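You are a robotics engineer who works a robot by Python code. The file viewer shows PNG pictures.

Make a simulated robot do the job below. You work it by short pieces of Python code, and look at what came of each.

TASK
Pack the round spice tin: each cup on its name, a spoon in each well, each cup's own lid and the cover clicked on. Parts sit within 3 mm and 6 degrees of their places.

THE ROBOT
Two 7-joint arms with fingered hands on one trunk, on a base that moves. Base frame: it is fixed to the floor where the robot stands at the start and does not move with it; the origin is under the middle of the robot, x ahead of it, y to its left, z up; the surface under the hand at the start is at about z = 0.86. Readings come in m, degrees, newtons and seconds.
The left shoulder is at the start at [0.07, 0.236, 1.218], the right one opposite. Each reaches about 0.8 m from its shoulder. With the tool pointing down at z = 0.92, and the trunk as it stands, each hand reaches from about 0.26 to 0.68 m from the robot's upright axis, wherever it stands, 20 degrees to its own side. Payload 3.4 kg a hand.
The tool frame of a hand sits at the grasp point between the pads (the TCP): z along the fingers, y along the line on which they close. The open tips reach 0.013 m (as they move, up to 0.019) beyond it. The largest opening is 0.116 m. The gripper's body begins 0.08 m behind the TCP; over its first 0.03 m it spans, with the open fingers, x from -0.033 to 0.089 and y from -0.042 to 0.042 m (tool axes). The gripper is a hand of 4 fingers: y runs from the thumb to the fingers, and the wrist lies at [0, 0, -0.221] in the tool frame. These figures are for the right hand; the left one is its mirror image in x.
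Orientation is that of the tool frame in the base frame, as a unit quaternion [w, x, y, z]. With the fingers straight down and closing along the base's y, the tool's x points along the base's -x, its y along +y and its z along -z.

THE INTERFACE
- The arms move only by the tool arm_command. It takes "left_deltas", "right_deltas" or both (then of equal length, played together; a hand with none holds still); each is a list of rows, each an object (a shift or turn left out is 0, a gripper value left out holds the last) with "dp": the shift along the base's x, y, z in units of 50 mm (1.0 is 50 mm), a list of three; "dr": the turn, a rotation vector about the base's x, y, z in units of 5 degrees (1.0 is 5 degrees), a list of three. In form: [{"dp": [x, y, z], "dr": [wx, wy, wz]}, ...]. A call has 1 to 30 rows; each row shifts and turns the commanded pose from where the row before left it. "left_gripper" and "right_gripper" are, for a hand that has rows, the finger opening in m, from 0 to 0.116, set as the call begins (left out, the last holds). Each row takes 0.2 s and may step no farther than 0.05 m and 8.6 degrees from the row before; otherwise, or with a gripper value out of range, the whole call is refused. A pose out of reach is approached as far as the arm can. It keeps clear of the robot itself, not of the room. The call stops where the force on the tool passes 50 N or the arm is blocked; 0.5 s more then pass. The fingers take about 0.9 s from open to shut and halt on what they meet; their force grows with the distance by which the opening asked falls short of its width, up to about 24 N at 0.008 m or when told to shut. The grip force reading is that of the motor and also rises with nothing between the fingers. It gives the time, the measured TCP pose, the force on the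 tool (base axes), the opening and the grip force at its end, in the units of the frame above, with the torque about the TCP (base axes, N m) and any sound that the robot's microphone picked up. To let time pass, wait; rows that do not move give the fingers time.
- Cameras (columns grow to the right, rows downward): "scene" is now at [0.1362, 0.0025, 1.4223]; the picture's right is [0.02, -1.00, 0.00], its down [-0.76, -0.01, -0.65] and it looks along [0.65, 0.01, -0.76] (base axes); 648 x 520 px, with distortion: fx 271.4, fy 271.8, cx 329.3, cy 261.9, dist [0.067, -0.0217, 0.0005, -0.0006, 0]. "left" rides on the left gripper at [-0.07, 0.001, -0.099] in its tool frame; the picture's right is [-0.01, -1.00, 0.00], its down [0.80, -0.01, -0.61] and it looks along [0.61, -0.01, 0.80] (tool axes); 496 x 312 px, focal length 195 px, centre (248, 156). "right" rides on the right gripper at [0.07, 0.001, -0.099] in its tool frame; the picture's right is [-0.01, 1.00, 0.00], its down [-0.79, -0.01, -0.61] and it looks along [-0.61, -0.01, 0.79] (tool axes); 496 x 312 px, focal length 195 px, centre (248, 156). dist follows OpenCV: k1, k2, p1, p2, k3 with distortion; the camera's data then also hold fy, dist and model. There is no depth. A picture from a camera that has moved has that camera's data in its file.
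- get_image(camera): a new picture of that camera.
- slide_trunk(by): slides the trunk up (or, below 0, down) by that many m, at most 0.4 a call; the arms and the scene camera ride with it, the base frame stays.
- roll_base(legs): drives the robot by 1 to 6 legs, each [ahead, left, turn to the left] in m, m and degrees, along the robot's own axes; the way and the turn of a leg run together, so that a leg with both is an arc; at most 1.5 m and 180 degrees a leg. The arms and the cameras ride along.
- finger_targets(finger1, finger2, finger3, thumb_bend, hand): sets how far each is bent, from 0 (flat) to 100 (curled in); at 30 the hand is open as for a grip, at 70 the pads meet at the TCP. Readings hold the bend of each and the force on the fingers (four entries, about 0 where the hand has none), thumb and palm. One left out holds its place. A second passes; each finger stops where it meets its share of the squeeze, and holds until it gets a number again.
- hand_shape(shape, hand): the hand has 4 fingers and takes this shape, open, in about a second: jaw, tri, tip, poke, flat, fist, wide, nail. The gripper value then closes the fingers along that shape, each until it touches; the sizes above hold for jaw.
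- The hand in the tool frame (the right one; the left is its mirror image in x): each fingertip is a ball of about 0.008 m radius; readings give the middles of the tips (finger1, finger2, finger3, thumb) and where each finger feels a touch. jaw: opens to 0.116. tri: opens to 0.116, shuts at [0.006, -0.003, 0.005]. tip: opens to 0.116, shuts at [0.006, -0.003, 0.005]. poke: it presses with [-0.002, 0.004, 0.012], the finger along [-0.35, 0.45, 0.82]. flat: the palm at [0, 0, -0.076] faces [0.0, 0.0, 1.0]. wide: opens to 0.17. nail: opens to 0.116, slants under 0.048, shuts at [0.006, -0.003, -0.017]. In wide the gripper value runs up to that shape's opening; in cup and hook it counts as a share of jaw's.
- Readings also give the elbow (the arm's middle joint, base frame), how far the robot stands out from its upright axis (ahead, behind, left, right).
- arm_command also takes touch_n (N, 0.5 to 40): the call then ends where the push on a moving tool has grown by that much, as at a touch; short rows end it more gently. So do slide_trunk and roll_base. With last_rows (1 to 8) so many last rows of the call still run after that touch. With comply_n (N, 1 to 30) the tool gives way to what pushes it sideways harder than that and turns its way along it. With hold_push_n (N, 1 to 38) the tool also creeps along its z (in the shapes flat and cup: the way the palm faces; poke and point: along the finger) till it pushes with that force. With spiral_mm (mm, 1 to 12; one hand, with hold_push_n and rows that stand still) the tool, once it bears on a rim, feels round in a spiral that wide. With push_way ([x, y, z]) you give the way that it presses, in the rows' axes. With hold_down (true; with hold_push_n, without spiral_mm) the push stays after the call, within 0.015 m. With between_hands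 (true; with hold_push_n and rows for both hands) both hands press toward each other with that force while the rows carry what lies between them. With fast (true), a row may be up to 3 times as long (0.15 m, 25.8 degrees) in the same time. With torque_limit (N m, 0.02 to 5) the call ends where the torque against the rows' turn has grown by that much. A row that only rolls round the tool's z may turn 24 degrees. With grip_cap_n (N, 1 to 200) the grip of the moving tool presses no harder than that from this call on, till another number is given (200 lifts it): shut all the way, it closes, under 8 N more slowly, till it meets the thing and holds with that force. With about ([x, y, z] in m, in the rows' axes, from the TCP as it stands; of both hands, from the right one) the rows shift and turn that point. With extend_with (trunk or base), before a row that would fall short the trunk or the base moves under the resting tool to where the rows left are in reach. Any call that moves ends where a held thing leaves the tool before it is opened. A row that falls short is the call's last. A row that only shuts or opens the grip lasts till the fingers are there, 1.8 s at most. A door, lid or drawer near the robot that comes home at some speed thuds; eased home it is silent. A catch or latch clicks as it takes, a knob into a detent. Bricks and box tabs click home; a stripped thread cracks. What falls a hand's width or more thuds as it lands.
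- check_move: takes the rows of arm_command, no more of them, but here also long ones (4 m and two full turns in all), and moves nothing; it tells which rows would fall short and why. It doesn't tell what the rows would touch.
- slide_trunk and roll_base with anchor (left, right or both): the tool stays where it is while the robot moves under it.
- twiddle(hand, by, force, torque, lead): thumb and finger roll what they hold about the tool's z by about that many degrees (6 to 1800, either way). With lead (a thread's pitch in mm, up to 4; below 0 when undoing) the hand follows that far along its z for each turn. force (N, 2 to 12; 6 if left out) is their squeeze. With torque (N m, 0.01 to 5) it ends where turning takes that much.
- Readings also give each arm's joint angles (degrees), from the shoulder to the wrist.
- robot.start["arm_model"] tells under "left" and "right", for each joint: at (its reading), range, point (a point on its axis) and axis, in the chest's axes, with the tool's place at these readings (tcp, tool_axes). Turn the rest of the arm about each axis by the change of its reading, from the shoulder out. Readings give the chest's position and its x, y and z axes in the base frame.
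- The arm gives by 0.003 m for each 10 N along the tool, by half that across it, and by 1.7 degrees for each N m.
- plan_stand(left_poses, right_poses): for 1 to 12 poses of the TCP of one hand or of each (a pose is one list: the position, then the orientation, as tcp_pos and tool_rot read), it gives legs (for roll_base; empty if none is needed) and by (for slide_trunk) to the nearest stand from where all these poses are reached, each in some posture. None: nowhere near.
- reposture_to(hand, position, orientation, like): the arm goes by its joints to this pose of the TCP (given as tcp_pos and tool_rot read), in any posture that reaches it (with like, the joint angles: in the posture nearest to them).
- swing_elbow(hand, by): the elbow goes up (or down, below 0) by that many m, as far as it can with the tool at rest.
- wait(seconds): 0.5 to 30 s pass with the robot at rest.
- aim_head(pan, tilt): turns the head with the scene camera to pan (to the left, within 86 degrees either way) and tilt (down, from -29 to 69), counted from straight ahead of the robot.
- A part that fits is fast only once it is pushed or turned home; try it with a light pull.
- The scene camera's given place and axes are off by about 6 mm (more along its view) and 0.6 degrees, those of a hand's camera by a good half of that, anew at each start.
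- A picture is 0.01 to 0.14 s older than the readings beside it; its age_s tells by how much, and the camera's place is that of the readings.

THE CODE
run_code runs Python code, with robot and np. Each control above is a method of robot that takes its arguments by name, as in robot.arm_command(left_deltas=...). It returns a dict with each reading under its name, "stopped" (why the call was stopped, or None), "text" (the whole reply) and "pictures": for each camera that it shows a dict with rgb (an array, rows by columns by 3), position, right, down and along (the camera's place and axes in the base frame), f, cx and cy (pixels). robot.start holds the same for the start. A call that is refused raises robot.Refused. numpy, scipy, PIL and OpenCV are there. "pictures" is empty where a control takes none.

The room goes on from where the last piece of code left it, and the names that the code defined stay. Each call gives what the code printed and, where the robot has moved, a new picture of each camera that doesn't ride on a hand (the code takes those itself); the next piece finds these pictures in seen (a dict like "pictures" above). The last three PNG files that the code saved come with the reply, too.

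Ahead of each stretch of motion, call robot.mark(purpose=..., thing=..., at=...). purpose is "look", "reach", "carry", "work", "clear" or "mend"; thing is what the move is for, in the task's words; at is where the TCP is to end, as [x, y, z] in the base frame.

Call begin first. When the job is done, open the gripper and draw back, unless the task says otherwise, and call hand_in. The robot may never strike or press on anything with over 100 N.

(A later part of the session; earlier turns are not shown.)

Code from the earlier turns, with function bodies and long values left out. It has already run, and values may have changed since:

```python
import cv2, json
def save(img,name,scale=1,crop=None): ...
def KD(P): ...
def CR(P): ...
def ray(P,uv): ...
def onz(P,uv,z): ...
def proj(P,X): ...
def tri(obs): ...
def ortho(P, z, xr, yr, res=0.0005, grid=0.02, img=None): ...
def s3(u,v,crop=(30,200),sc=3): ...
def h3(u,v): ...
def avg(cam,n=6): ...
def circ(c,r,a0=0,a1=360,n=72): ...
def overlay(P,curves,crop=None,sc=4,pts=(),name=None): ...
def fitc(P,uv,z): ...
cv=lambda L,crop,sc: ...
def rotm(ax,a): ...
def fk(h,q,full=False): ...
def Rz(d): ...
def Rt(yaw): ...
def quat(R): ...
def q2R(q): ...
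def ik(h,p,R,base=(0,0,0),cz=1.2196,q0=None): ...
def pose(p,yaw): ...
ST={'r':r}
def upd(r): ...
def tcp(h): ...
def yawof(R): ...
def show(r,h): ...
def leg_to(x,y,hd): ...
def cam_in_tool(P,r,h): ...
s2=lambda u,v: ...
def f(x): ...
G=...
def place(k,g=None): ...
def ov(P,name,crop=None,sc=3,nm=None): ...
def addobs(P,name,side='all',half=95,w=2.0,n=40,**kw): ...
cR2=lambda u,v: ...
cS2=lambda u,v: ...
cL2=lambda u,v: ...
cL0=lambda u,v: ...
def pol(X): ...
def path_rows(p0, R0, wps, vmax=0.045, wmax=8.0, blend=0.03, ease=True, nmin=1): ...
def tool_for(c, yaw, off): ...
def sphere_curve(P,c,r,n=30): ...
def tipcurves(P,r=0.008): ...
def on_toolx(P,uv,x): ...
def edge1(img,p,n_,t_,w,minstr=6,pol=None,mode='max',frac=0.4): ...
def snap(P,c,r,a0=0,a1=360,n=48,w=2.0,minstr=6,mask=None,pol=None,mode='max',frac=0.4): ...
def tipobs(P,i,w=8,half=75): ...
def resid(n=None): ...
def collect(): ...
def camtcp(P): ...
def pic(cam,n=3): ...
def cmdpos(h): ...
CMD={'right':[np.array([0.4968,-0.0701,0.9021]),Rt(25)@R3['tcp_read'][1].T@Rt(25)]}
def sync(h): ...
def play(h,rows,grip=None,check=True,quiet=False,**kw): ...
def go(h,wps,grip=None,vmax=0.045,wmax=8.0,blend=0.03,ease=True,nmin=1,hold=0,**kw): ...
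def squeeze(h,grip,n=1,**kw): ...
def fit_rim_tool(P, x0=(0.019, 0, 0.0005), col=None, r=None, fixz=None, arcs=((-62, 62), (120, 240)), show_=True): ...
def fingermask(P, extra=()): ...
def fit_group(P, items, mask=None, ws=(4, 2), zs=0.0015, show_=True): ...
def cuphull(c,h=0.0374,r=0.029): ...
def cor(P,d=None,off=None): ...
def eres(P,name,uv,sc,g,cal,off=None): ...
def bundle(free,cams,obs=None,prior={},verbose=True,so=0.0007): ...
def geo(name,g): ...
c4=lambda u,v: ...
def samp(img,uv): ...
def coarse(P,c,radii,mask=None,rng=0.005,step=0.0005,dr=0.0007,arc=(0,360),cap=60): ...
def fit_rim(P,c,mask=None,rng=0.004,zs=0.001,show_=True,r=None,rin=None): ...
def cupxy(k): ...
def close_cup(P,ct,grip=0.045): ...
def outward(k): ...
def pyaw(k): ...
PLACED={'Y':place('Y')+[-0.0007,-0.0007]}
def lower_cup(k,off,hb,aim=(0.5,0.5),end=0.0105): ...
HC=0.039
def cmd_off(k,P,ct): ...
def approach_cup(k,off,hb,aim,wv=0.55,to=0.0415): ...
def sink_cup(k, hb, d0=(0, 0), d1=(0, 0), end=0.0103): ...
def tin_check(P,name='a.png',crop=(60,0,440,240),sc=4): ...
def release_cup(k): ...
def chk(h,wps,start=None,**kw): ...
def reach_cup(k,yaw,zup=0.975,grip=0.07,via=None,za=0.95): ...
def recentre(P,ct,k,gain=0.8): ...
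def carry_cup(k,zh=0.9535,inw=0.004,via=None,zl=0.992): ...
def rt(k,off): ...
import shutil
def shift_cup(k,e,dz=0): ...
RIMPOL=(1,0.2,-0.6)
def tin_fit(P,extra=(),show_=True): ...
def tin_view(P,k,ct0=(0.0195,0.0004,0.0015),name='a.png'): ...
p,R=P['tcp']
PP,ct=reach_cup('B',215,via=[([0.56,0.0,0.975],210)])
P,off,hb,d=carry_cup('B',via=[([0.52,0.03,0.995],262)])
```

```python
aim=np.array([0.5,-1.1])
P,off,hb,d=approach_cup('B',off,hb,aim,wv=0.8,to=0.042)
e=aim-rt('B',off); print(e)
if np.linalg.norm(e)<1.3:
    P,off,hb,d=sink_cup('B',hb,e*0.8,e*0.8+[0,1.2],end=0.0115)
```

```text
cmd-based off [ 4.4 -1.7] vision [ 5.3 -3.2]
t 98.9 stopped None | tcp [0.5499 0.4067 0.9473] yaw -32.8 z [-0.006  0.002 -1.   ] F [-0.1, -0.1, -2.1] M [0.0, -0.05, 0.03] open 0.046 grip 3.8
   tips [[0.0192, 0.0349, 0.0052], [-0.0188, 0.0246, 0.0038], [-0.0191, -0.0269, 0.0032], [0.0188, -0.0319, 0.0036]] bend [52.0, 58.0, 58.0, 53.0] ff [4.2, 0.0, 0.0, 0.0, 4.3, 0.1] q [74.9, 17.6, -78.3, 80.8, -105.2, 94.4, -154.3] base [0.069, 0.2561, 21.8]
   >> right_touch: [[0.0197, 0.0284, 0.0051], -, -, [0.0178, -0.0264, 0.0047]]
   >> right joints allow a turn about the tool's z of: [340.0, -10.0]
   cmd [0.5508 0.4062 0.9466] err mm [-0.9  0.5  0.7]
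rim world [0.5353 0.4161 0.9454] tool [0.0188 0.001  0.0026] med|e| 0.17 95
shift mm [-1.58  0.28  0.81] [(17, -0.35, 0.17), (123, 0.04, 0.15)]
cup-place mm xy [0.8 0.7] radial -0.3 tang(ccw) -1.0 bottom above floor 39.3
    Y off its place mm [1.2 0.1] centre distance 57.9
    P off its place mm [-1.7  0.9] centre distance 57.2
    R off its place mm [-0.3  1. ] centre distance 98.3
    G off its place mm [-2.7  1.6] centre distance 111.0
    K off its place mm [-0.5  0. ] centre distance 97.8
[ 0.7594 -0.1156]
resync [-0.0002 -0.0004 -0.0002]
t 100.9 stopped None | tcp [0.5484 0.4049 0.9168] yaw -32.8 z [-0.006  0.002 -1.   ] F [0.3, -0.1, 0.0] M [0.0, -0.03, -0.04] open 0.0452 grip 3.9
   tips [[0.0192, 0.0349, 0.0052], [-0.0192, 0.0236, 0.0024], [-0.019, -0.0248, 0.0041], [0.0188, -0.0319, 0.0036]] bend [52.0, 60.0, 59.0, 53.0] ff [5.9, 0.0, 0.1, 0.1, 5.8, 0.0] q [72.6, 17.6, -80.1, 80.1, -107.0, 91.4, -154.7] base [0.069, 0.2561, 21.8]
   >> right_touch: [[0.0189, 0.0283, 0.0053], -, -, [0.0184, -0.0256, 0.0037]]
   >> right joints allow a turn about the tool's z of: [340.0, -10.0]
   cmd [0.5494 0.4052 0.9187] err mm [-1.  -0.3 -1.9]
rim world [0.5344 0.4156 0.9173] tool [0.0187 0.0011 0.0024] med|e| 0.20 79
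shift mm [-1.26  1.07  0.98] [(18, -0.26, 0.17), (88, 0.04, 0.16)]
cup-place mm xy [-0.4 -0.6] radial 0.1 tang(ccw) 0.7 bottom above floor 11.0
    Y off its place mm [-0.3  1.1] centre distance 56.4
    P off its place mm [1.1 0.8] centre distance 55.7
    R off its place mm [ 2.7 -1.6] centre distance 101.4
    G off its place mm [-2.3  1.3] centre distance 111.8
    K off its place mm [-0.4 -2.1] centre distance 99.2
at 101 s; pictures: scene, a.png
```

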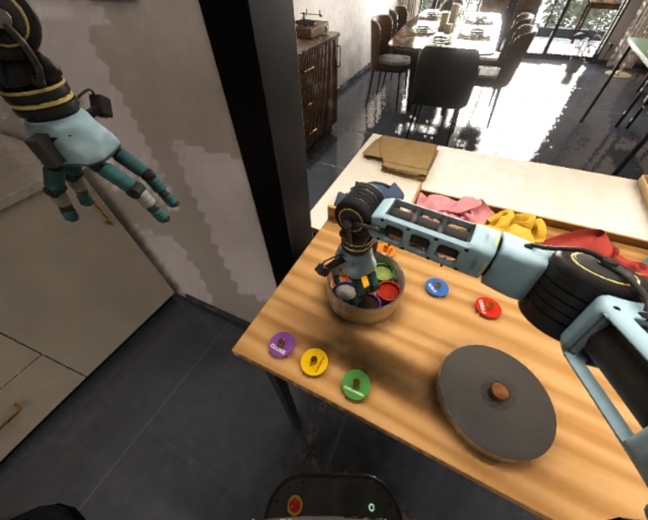

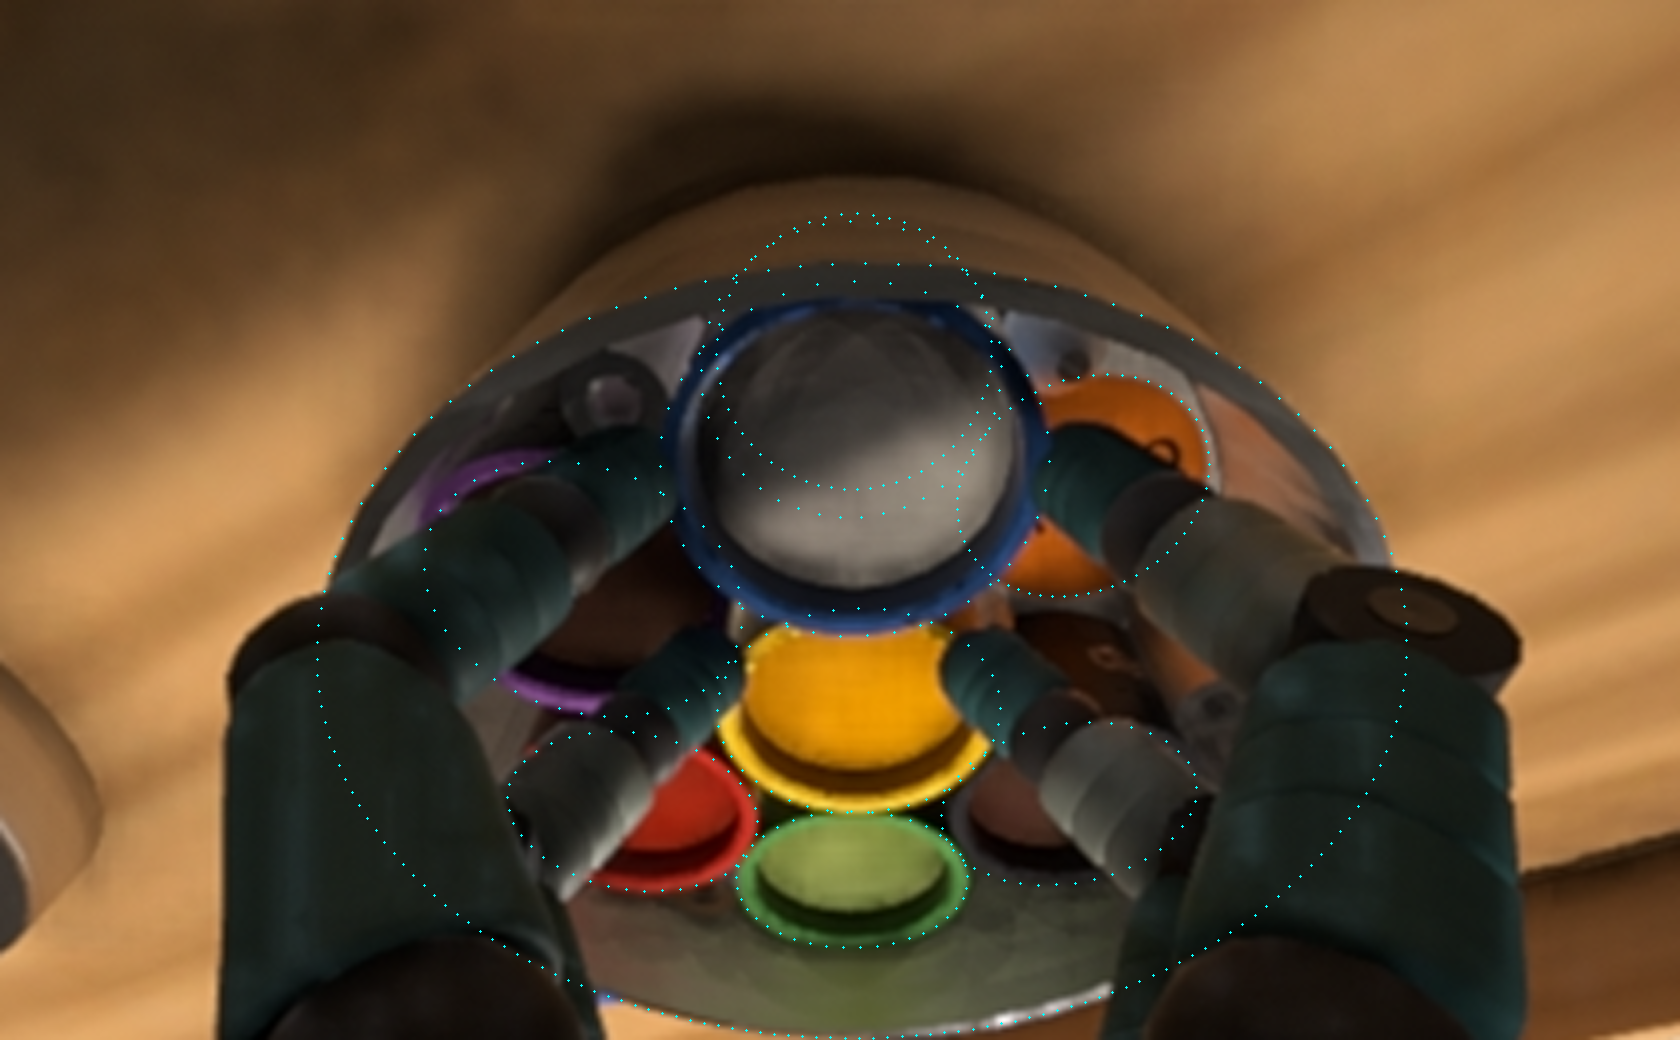

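```python
P,off,hb,d=release_cup('B')
shutil.copy('a.png','b.png')
assert abs(hb)<0.003 and np.linalg.norm(off)<0.0025
p0=CMD['right'][0].copy(); yaw=ST['yawright']
r=go('right',[(p0+[0,0,0.03],yaw),([p0[0]+0.005,p0[1]-0.005,0.99],yaw-8)],vmax=0.03,grip=0.07)
PB=pic('right')
def tin_check(P,name='a.png',crop=(60,0,440,240),sc=4):
    zr=G['zf']+HC; d,m1,inside=tin_fit(P); cur=[circ(geo('rim',G)[0]+d,G['rr'],n=160)]; out={}
    for j in PLACED:
        cj=fit_rim(P,np.r_[place(j)+d[:2],zr+d[2]],m1|(1-inside),rng=0.003,zs=0.0004,show_=False); cur.append(circ(np.r_[place(j)+d[:2],zr+d[2]],G['rC'],n=40))
        out[j]=cj-np.r_[place(j),zr]-d; print('   ',j,'off its place mm',(out[j]*1000).round(1))
    overlay(cor(P),cur,crop,sc,name=name); return d,out
d,_=tin_check(PB)
q0=np.array(r['right_joint angles'])
for base in [(0.167,0.114,35),(0.185,0.12,30)]:
    print(base)
    for nm,p,yaw in [('orange',[*tool_for(cupxy('O'),125,[0.019,0]),0.9],125),('placeO',[0.586,0.422,0.917],267),('placeO',[0.586,0.415,1.0],267),('well57',[0.614,0.43,0.93],237),('spoon',[0.44,-0.46,0.91],110),('spoon',[0.54,-0.46,0.91],110),('mid',[0.62,-0.04,0.99],190),('lidK',[0.67,-0.28,0.885],130)]:
        q,e=ik('right',p,Rt(yaw),base,q0=np.r_[q0[:6],-80]); print(nm,q.round(0),round(e,1))
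```

```text
t 101.9 stopped None | tcp [0.5485 0.4054 0.9214] yaw -32.8 z [-0.006  0.002 -1.   ] F [0.0, 0.4, 0.4] M [0.0, -0.02, 0.0] open 0.0616 grip 0.1
   tips [[0.0186, 0.0399, 0.0052], [-0.0192, 0.0372, 0.0043], [-0.0191, -0.0367, 0.0041], [0.0191, -0.0394, 0.0059]] bend [48.0, 50.0, 50.0, 48.0] ff [0.0, 0.1, 0.0, 0.1, 0.1, 0.0] q [72.8, 17.5, -80.0, 80.0, -106.8, 91.6, -154.7] base [0.069, 0.2561, 21.8]
   >> right joints allow a turn about the tool's z of: [340.0, -10.0]
   cmd [0.5494 0.4052 0.9212] err mm [-0.9  0.2  0.2]
rim world [0.5341 0.4153 0.9057] tool [0.0179 0.0001 0.0162] med|e| 0.16 100
shift mm [-1.49  0.95  0.54] [(21, -0.05, 0.21), (84, 0.02, 0.2)]
cup-place mm xy [-0.6 -0.8] radial 0.1 tang(ccw) 1.0 bottom above floor -0.2
    Y off its place mm [-0.8  1.4] centre distance 55.9
    P off its place mm [-1.3  0.2] centre distance 56.2
    R off its place mm [ 0.9 -0.2] centre distance 99.2
    G off its place mm [-2.8  1.6] centre distance 111.3
    K off its place mm [-2.6 -1.6] centre distance 97.1
t 103.1 stopped None | tcp [0.5525 0.4003 0.9927] yaw -40.7 z [-0.003  0.003 -1.   ] F [0.4, 0.1, 0.0] M [0.04, 0.01, -0.04] open 0.0703 grip 0.1
   tips [[0.0185, 0.0437, 0.0043], [-0.019, 0.0434, 0.0048], [-0.0187, -0.0423, 0.005], [0.0187, -0.0429, 0.0045]] bend [46.0, 46.0, 46.0, 46.0] ff [0.0, 0.1, 0.0, 0.0, 0.1, 0.1] q [78.7, 18.6, -75.6, 82.6, -102.0, 98.9, -146.0] base [0.069, 0.2561, 21.8]
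   >> right joints allow a turn about the tool's z of: [320.0, -20.0]
   cmd [0.5544 0.4002 0.99  ] err mm [-1.9  0.1  2.7]
shift mm [-1.88  0.83  0.1 ] [(44, -0.05, 0.12), (141, 0.02, 0.1)]
    Y off its place mm [-0.6  1.5  3.9]
    P off its place mm [-1.8  0.9  1.7]
    R off its place mm [-0.3  1.1  4.1]
    G off its place mm [-2.7  1.6  3.7]
    K off its place mm [-2.9 -2.9 -0.2]
    B off its place mm [-0.8 -0.6  0.2]
(0.167, 0.114, 35)
orange [  81.  113. -115.   48.  -64.   69.  -70.] 0.0
placeO [  74.    5.  -81.   66. -108.   90.  -83.] 0.0
placeO [  82.    8.  -78.   71. -101.   98.  -80.] 0.0
well57 [  75.    3.  -78.   57. -108.   91.  -59.] 0.0
spoon [  51.  147. -123.   93.  -45.   42.  -70.] 0.0
spoon [  41.  132. -114.   84.  -33.   43.  -67.] 0.0
mid [ 81. 112. -85. 139. -90.  86. -37.] 0.0
lidK [  72.  123. -103.  103.  -86.   61.  -28.] 0.0
(0.185, 0.12, 30)
orange [  85.  112. -111.   54.  -73.   71.  -66.] 0.0
placeO [  74.   -2.  -82.   62. -108.   90.  -84.] 0.0
placeO [  82.    0.  -78.   68. -102.   98.  -81.] 0.0
well57 [  77.   -5.  -82.   53. -106.   89.  -60.] 0.0
spoon [  42.  142. -120.   96.  -35.   37.  -75.] 0.0
spoon [  48.  133. -108.   88.  -49.   47.  -57.] 0.0
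mid [ 80. 105. -83. 140. -90.  86. -34.] 0.0
lidK [  71.  119. -100.  105.  -88.   61.  -26.] 0.0
at 103 s; pictures: scene, b.png, a.png
```

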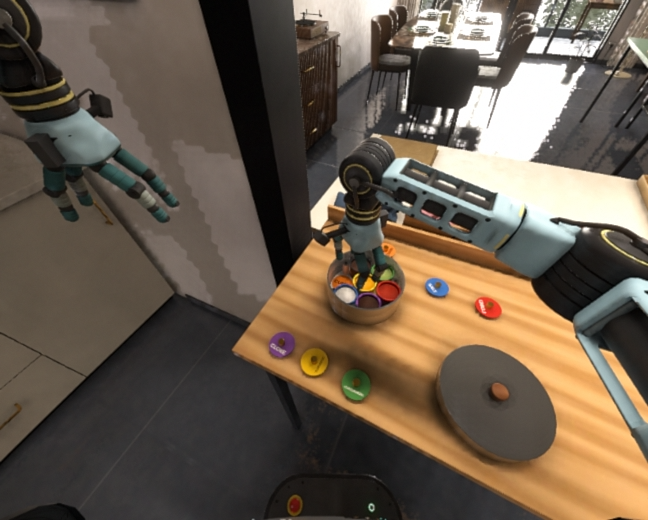

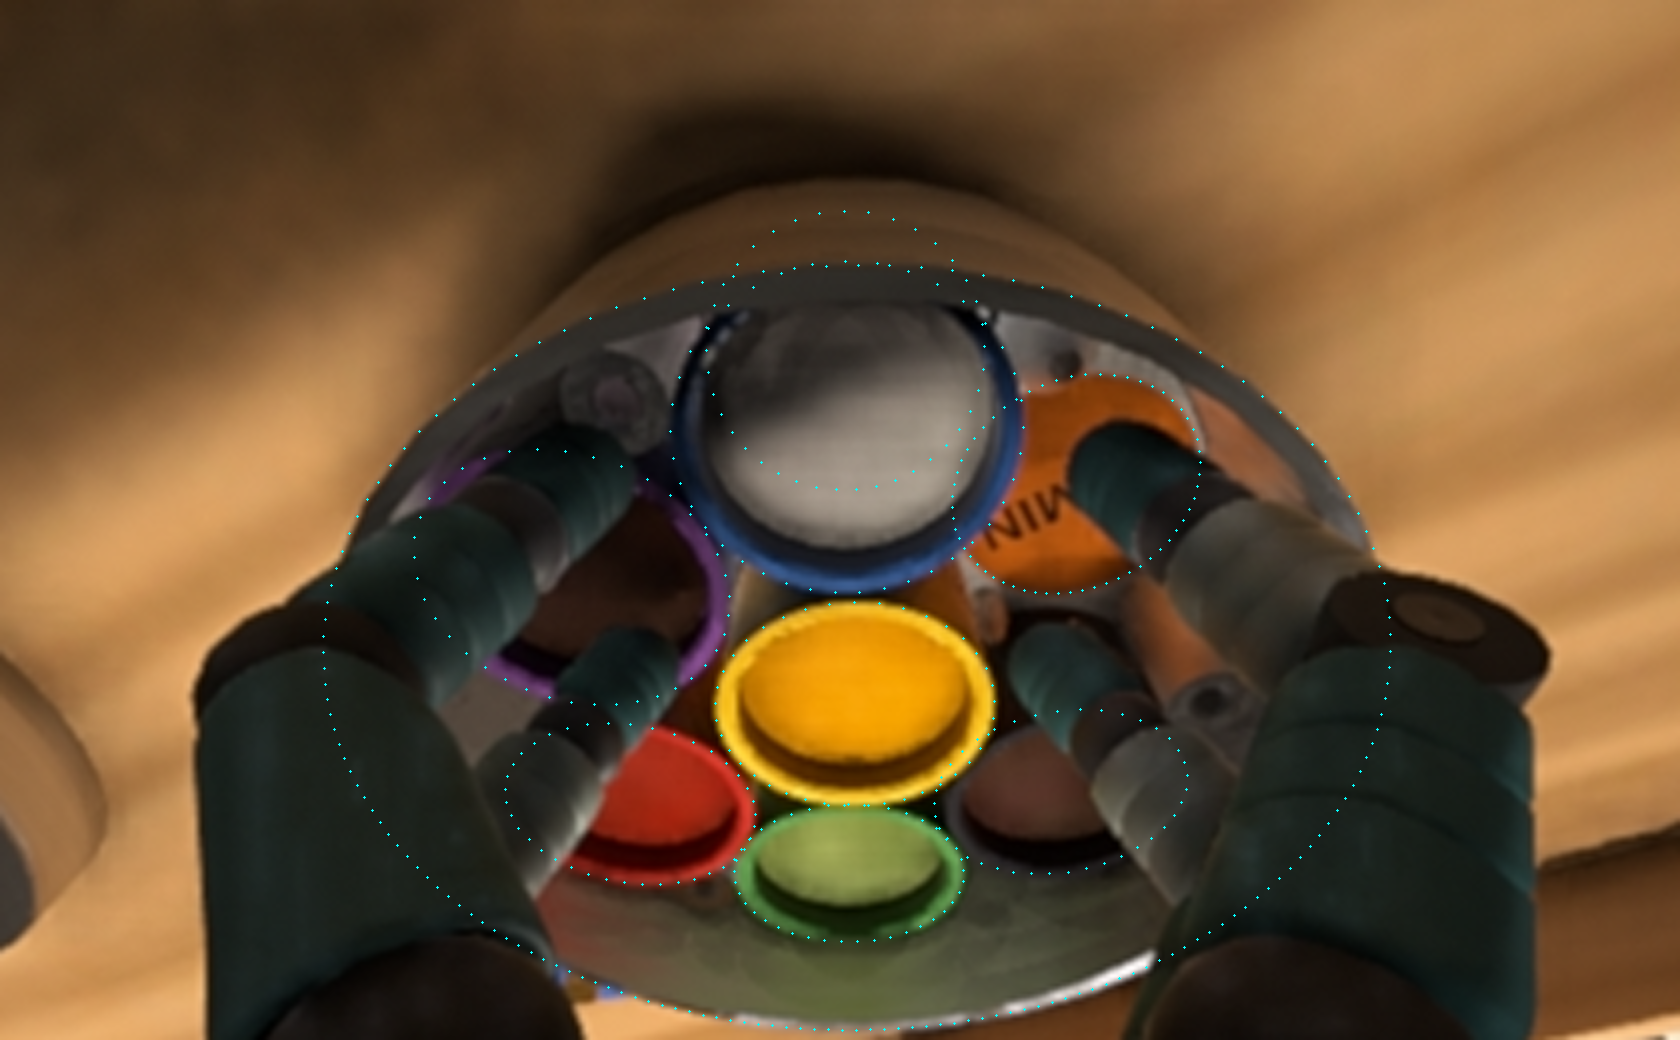

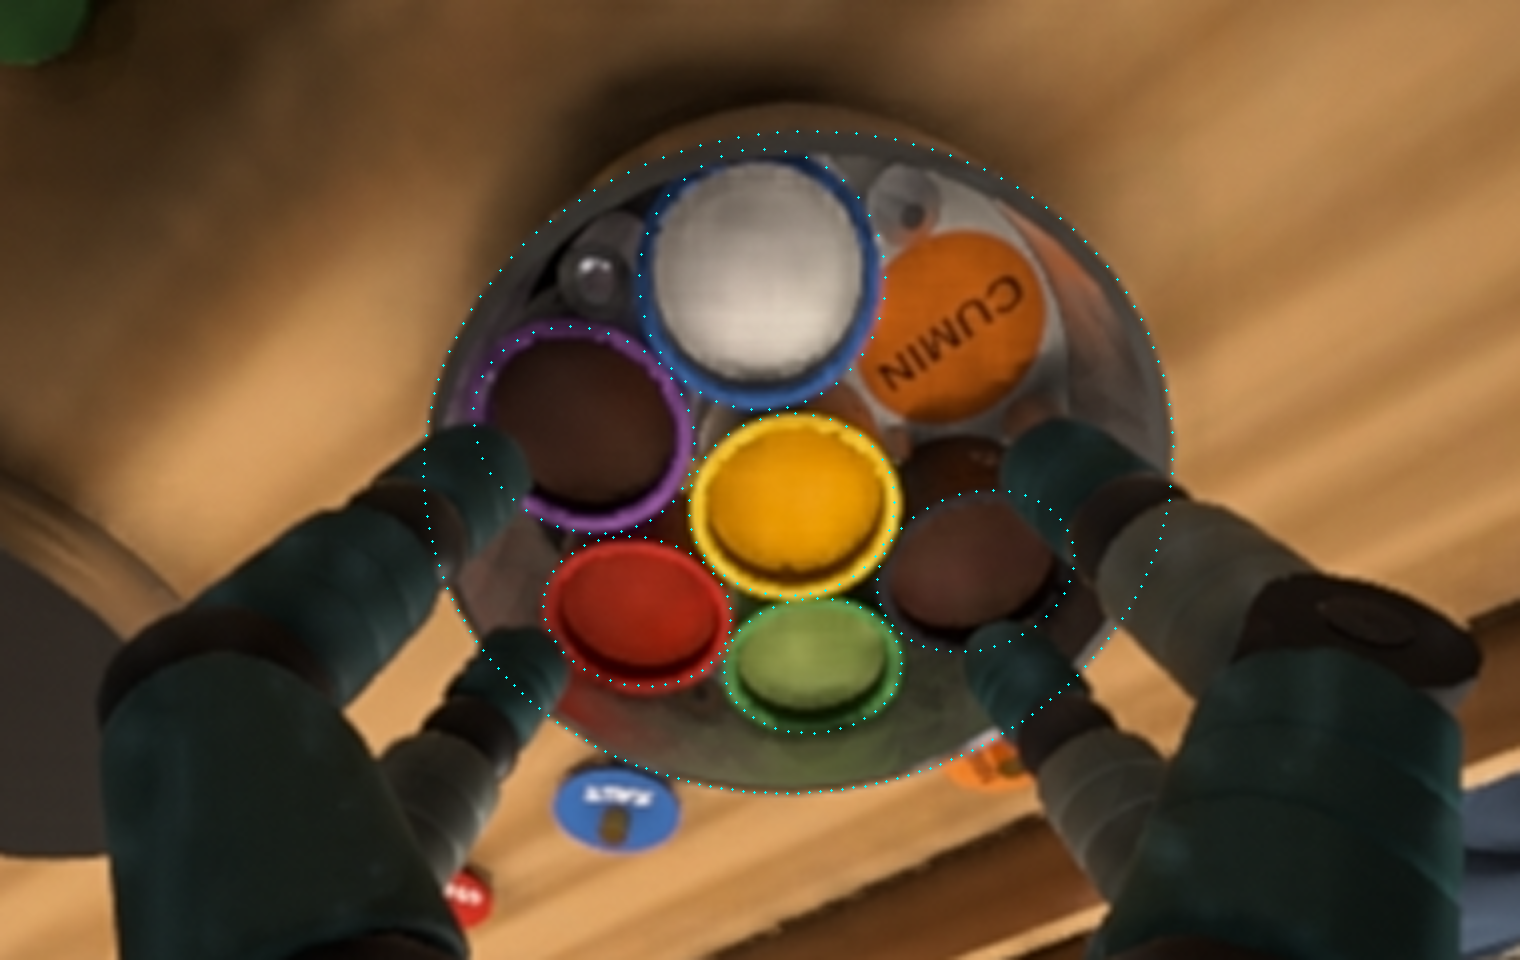

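```python
robot.mark(purpose='reach',thing='cumin cup',at=[*tool_for(cupxy('O'),140,[0.019,0]),0.9016])
h0=ST['r']['robot x, y, heading'][2]
r=upd(robot.roll_base(legs=[leg_to(0.16,0.125,28)])); show(r,'right')
dh=r['robot x, y, heading'][2]-h0
CMD['right'][1]=Rz(dh)@CMD['right'][1]; ST['yawright']+=dh; print(sync('right'),CMD['right'][0],yawof(CMD['right'][1]),ST['yawright'])
SB=pic('scene',6); LB=pic('left'); RB=pic('right')
save(LB['rgb'],'a.png',3); save(RB['rgb'],'b.png',3)
yaw=140; pt=tool_for(cupxy('O'),yaw,[0.019,0])
print(chk('right',[([0.64,0.1,0.985],260),([0.66,-0.2,0.98],200),([*pt,0.96],yaw),([*pt,0.9016],yaw)]))
```

```text
t 105.3 stopped None | tcp [0.626  0.318  0.9928] yaw -34.7 z [-0.003 -0.003 -1.   ] F [0.8, 0.2, 0.4] M [0.0, -0.02, -0.03] open 0.0703 grip 0.0
   tips [[0.0185, 0.0437, 0.0043], [-0.019, 0.0434, 0.0048], [-0.0187, -0.0423, 0.005], [0.0187, -0.0429, 0.0045]] bend [46.0, 46.0, 46.0, 46.0] ff [0.0, 0.0, 0.0, 0.0, 0.1, 0.0] q [78.7, 18.6, -75.7, 82.5, -102.1, 98.9, -146.1] base [0.1567, 0.1233, 27.7]
[ 0.0715 -0.0822  0.0014] [0.6259 0.318  0.9914] -34.878272423133325 325.12172757686665
(26, 'every row is in reach')
at 105 s; pictures: scene, a.png, b.png
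```

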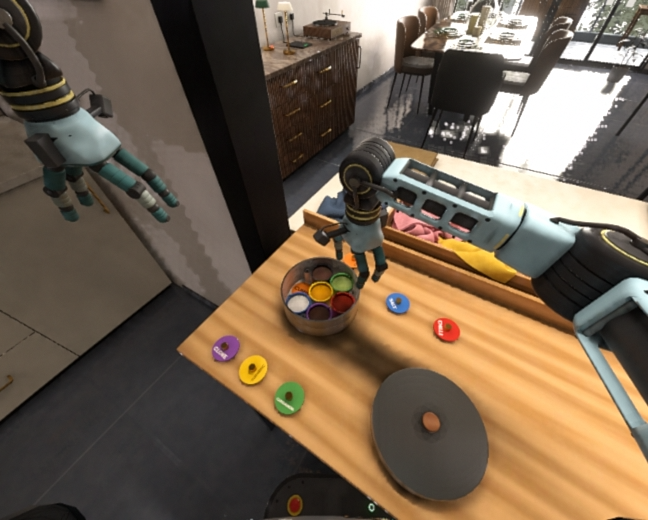

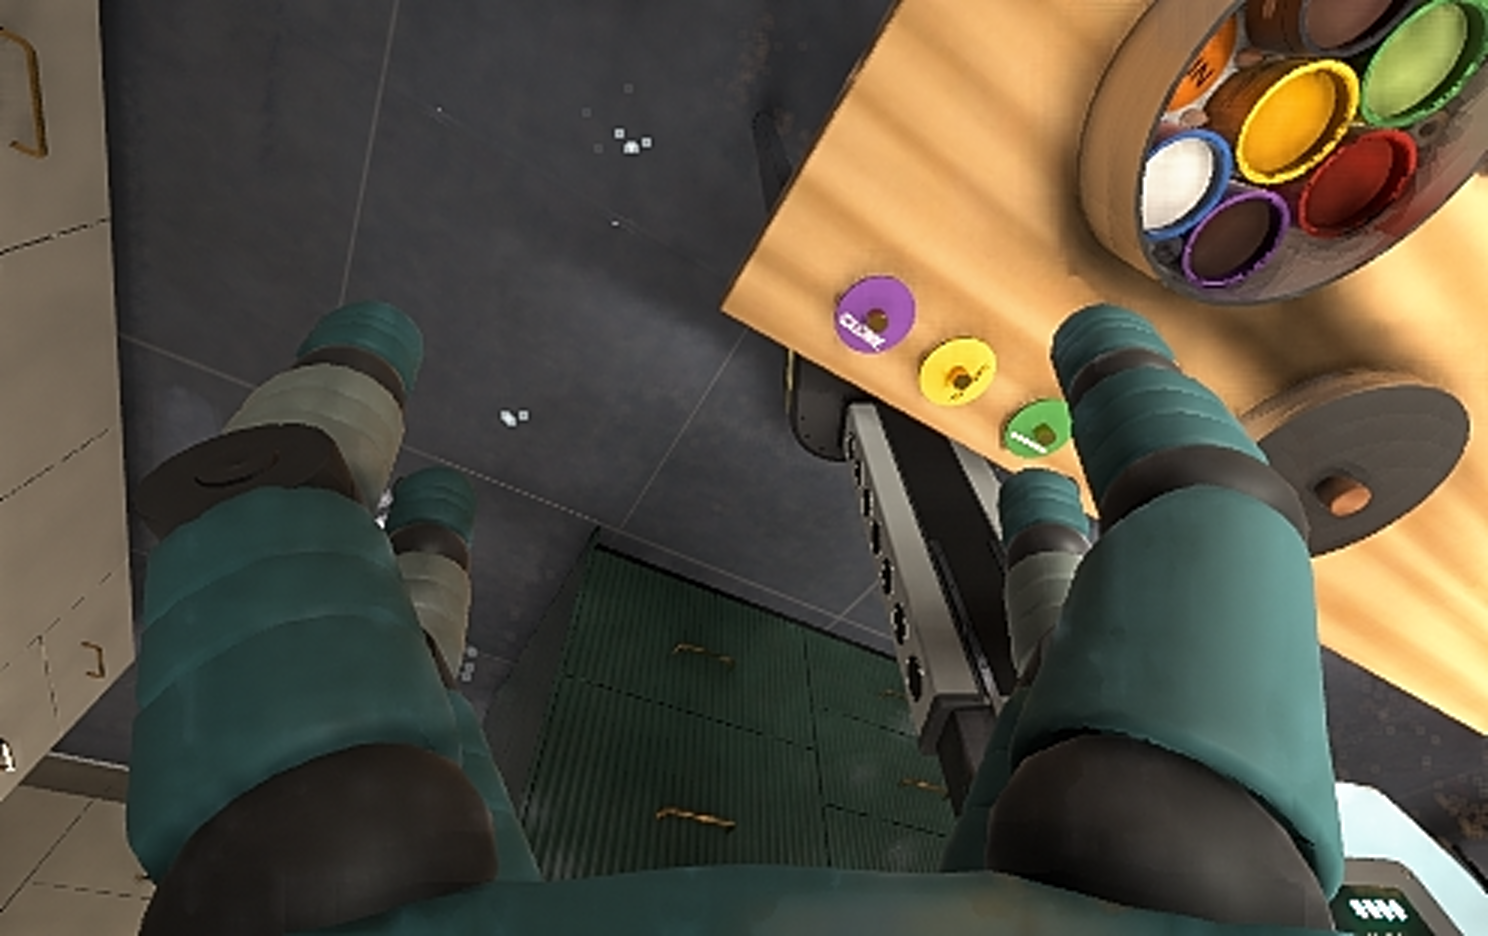

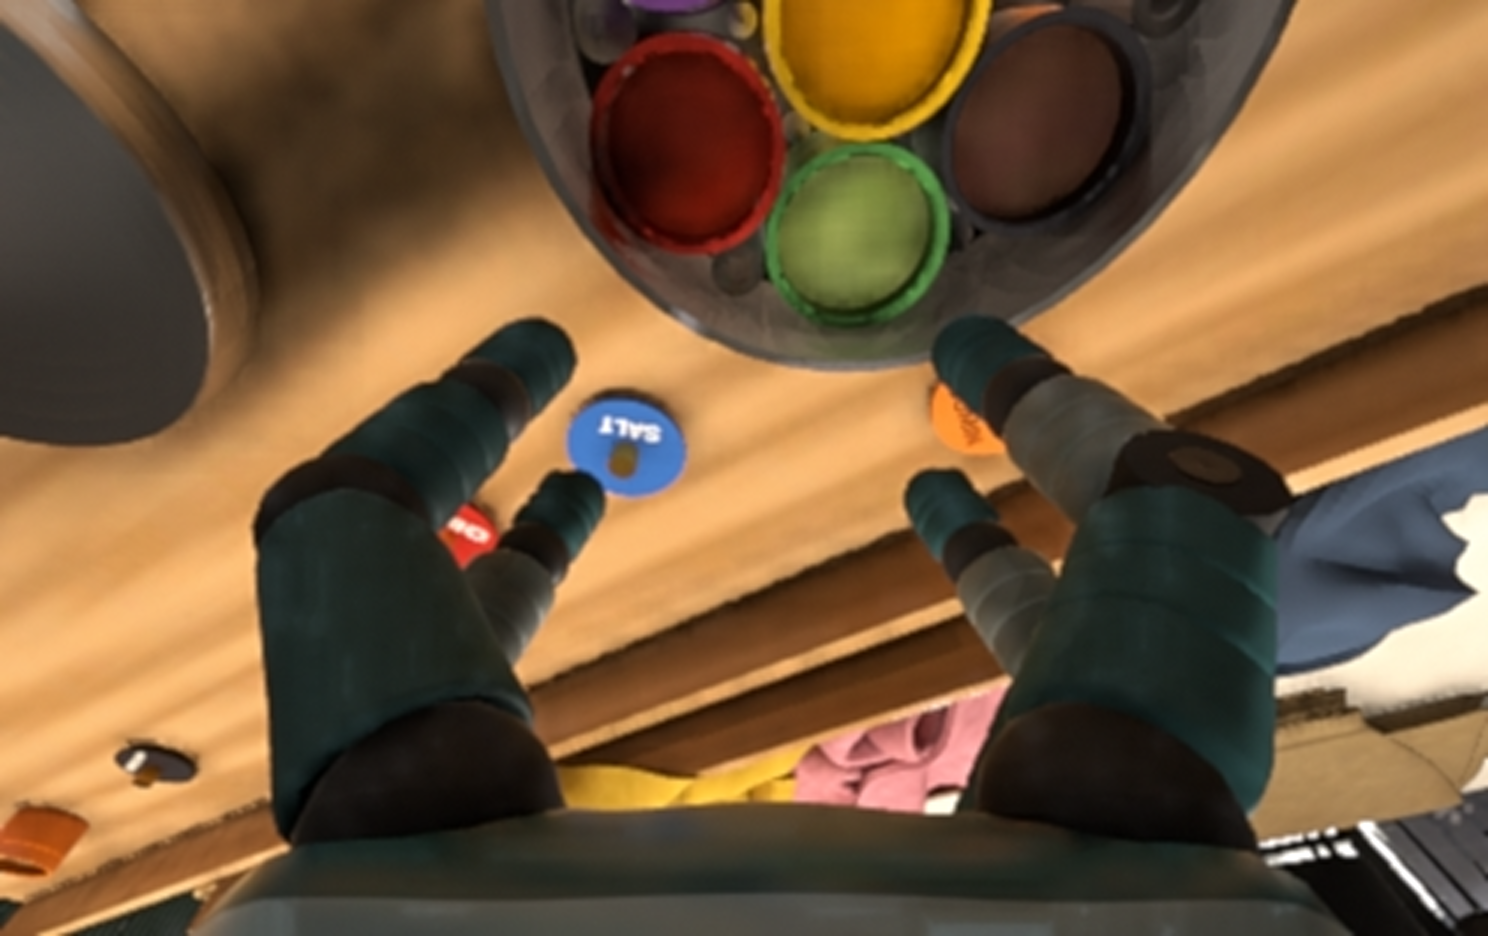

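```python
PP,ct=reach_cup('O',170,via=[([0.64,0.1,0.985],280),([0.66,-0.2,0.98],215)],grip=0.073,za=0.96)
save(PP['rgb'],'b.png',3)
```

```text
t 111.4 stopped None | tcp [ 0.6596 -0.4964  0.9045] yaw 170.2 z [-0.002  0.002 -1.   ] F [-0.8, 0.3, -0.2] M [-0.05, -0.02, -0.05] open 0.073 grip 0.1
   tips [[0.0186, 0.0446, 0.0059], [-0.0186, 0.0442, 0.0054], [-0.0192, -0.0442, 0.0053], [0.0188, -0.0443, 0.0044]] bend [45.0, 45.0, 45.0, 45.0] ff [0.1, 0.0, 0.0, 0.0, 0.0, 0.1] q [62.0, 100.0, -100.7, 43.0, -57.1, 68.8, -116.4] base [0.1567, 0.1233, 27.7]
   >> right joints allow a turn about the tool's z of: [290.0, -50.0]
   cmd [ 0.6602 -0.4978  0.9016] err mm [-0.6  1.4  2.9]
rim world [ 0.679  -0.5001  0.9011] tool [0.0203 0.0021 0.0034] med|e| 0.12 117
at 111 s; pictures: scene, a.png, b.png
```

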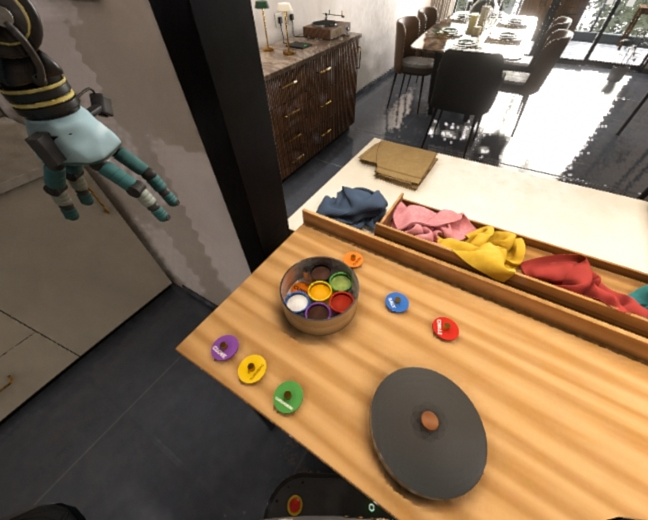

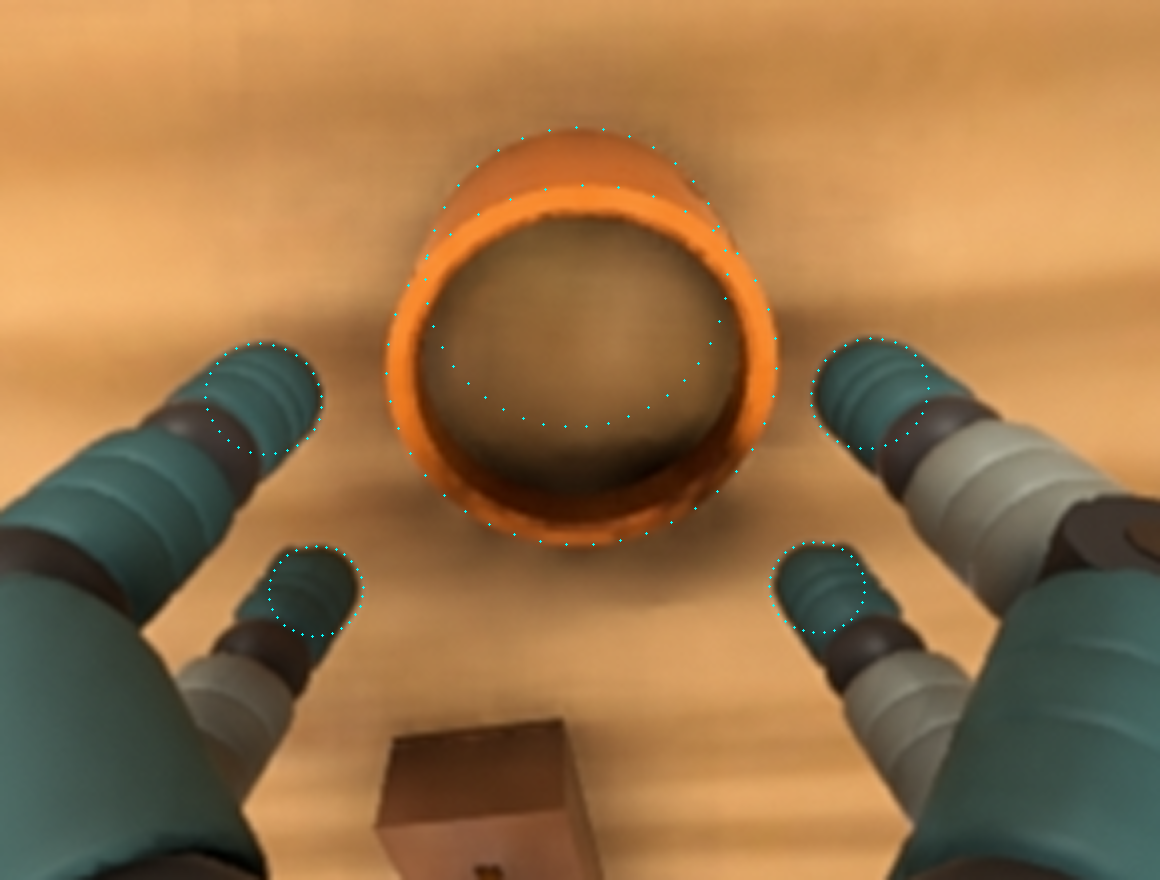

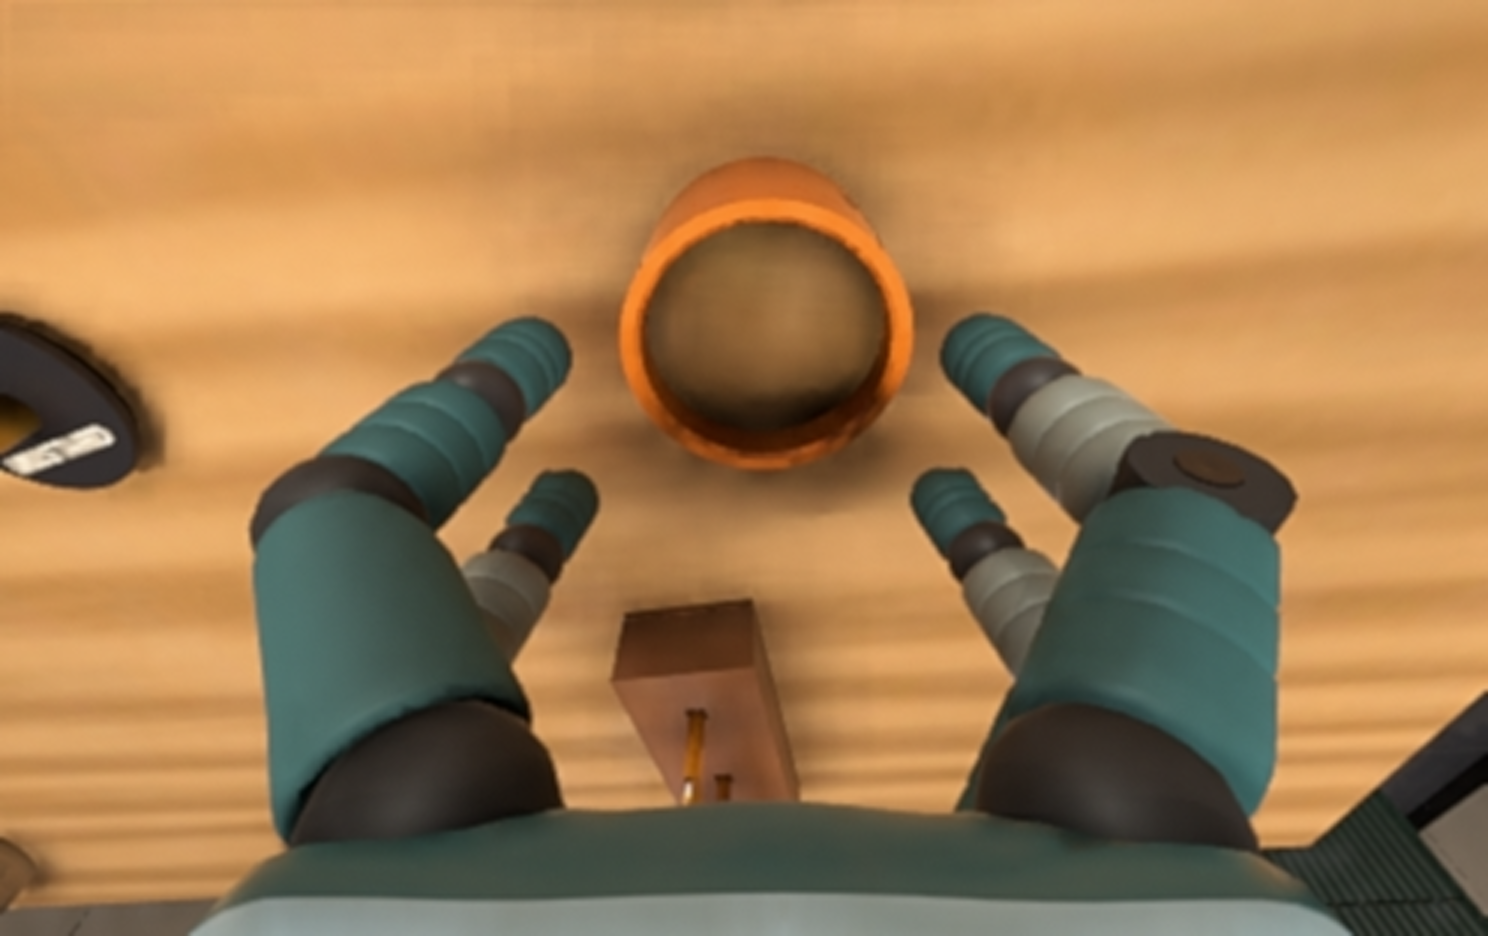

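```python
PO=PP
r=close_cup(PP,ct)
Pt=pic('right'); p,R=Pt['tcp']; c=fit_rim(Pt,p+R@[0.0195,0.0003,0.0015],fingermask(Pt)); assert (R.T@(c-p))[2]<0.0032
P,off,hb,d=carry_cup('O',zl=0.965,via=[([0.655,-0.04,0.99],205)])
```

```text
t 112.8 stopped None | tcp [ 0.6612 -0.4974  0.9013] yaw 170.2 z [-0.002  0.    -1.   ] F [0.2, 0.9, 1.2] M [-0.01, -0.03, 0.01] open 0.0434 grip 2.3
   tips [[0.0185, 0.0341, 0.005], [-0.0195, 0.0211, 0.0032], [-0.0194, -0.021, 0.0029], [0.0186, -0.0319, 0.0049]] bend [52.0, 62.0, 62.0, 53.0] ff [5.5, 0.0, 0.0, 0.1, 5.6, 0.0] q [62.1, 98.6, -102.0, 40.5, -55.4, 68.9, -117.8] base [0.1567, 0.1233, 27.7]
   >> left_mean force: [-0.2, -0.04, 0.06]
   >> right_mean force: [-0.15, 0.25, 0.92]
   >> right_touch: [[0.0182, 0.0281, 0.0045], -, -, [0.0189, -0.0271, 0.0043]]
   >> right joints allow a turn about the tool's z of: [290.0, -50.0]
   cmd [ 0.661  -0.4998  0.8997] err mm [0.2 2.4 1.6]
rim world [ 0.6813 -0.5025  0.9009] tool [0.0196 0.001  0.001 ] med|e| 0.13 93
sync [0.0005 0.0003 0.0006]
t 119.6 stopped None | tcp [0.5875 0.4169 0.9549] yaw -92.8 z [-0.006  0.    -1.   ] F [0.2, -0.2, -1.7] M [-0.05, 0.0, 0.01] open 0.0455 grip 1.4
   tips [[0.0186, 0.0348, 0.0053], [-0.0186, 0.027, 0.0041], [-0.0186, -0.0271, 0.0041], [0.0186, -0.0319, 0.0049]] bend [52.0, 57.0, 57.0, 54.0] ff [3.1, 0.0, 0.0, 0.0, 3.1, 0.0] q [77.9, -3.9, -78.8, 57.6, -106.6, 93.3, -90.0] base [0.1567, 0.1233, 27.7]
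   >> right_touch: [[0.0172, 0.0295, 0.0045], -, -, [0.0183, -0.0261, 0.0049]]
   >> right joints allow a turn about the tool's z of: [270.0, -80.0]
   cmd [0.5857 0.418  0.9535] err mm [ 1.8 -1.1  1.4]
sync [-0.0004  0.0006  0.0002]
rim world [0.5895 0.4359 0.955 ] tool [0.0202 0.0013 0.0017] med|e| 0.14 88
shift mm [-0.74  0.99  1.04] [(9, 0.07, 0.21), (141, 0.01, 0.12)]
cup-place mm xy [ 3.3 -6.4] radial -6.2 tang(ccw) -3.6 bottom above floor 48.6
    Y off its place mm [ 0.3 -0.8] centre distance 51.8
    P off its place mm [-1.7  0. ] centre distance 96.6
    R off its place mm [1.2 1.3] centre distance 106.8
    G off its place mm [-1.1  1.4] centre distance 90.1
    K off its place mm [0.  0.2] centre distance 51.0
    B off its place mm [-1.  -0.4] centre distance 58.7
at 120 s; pictures: scene, a.png
```

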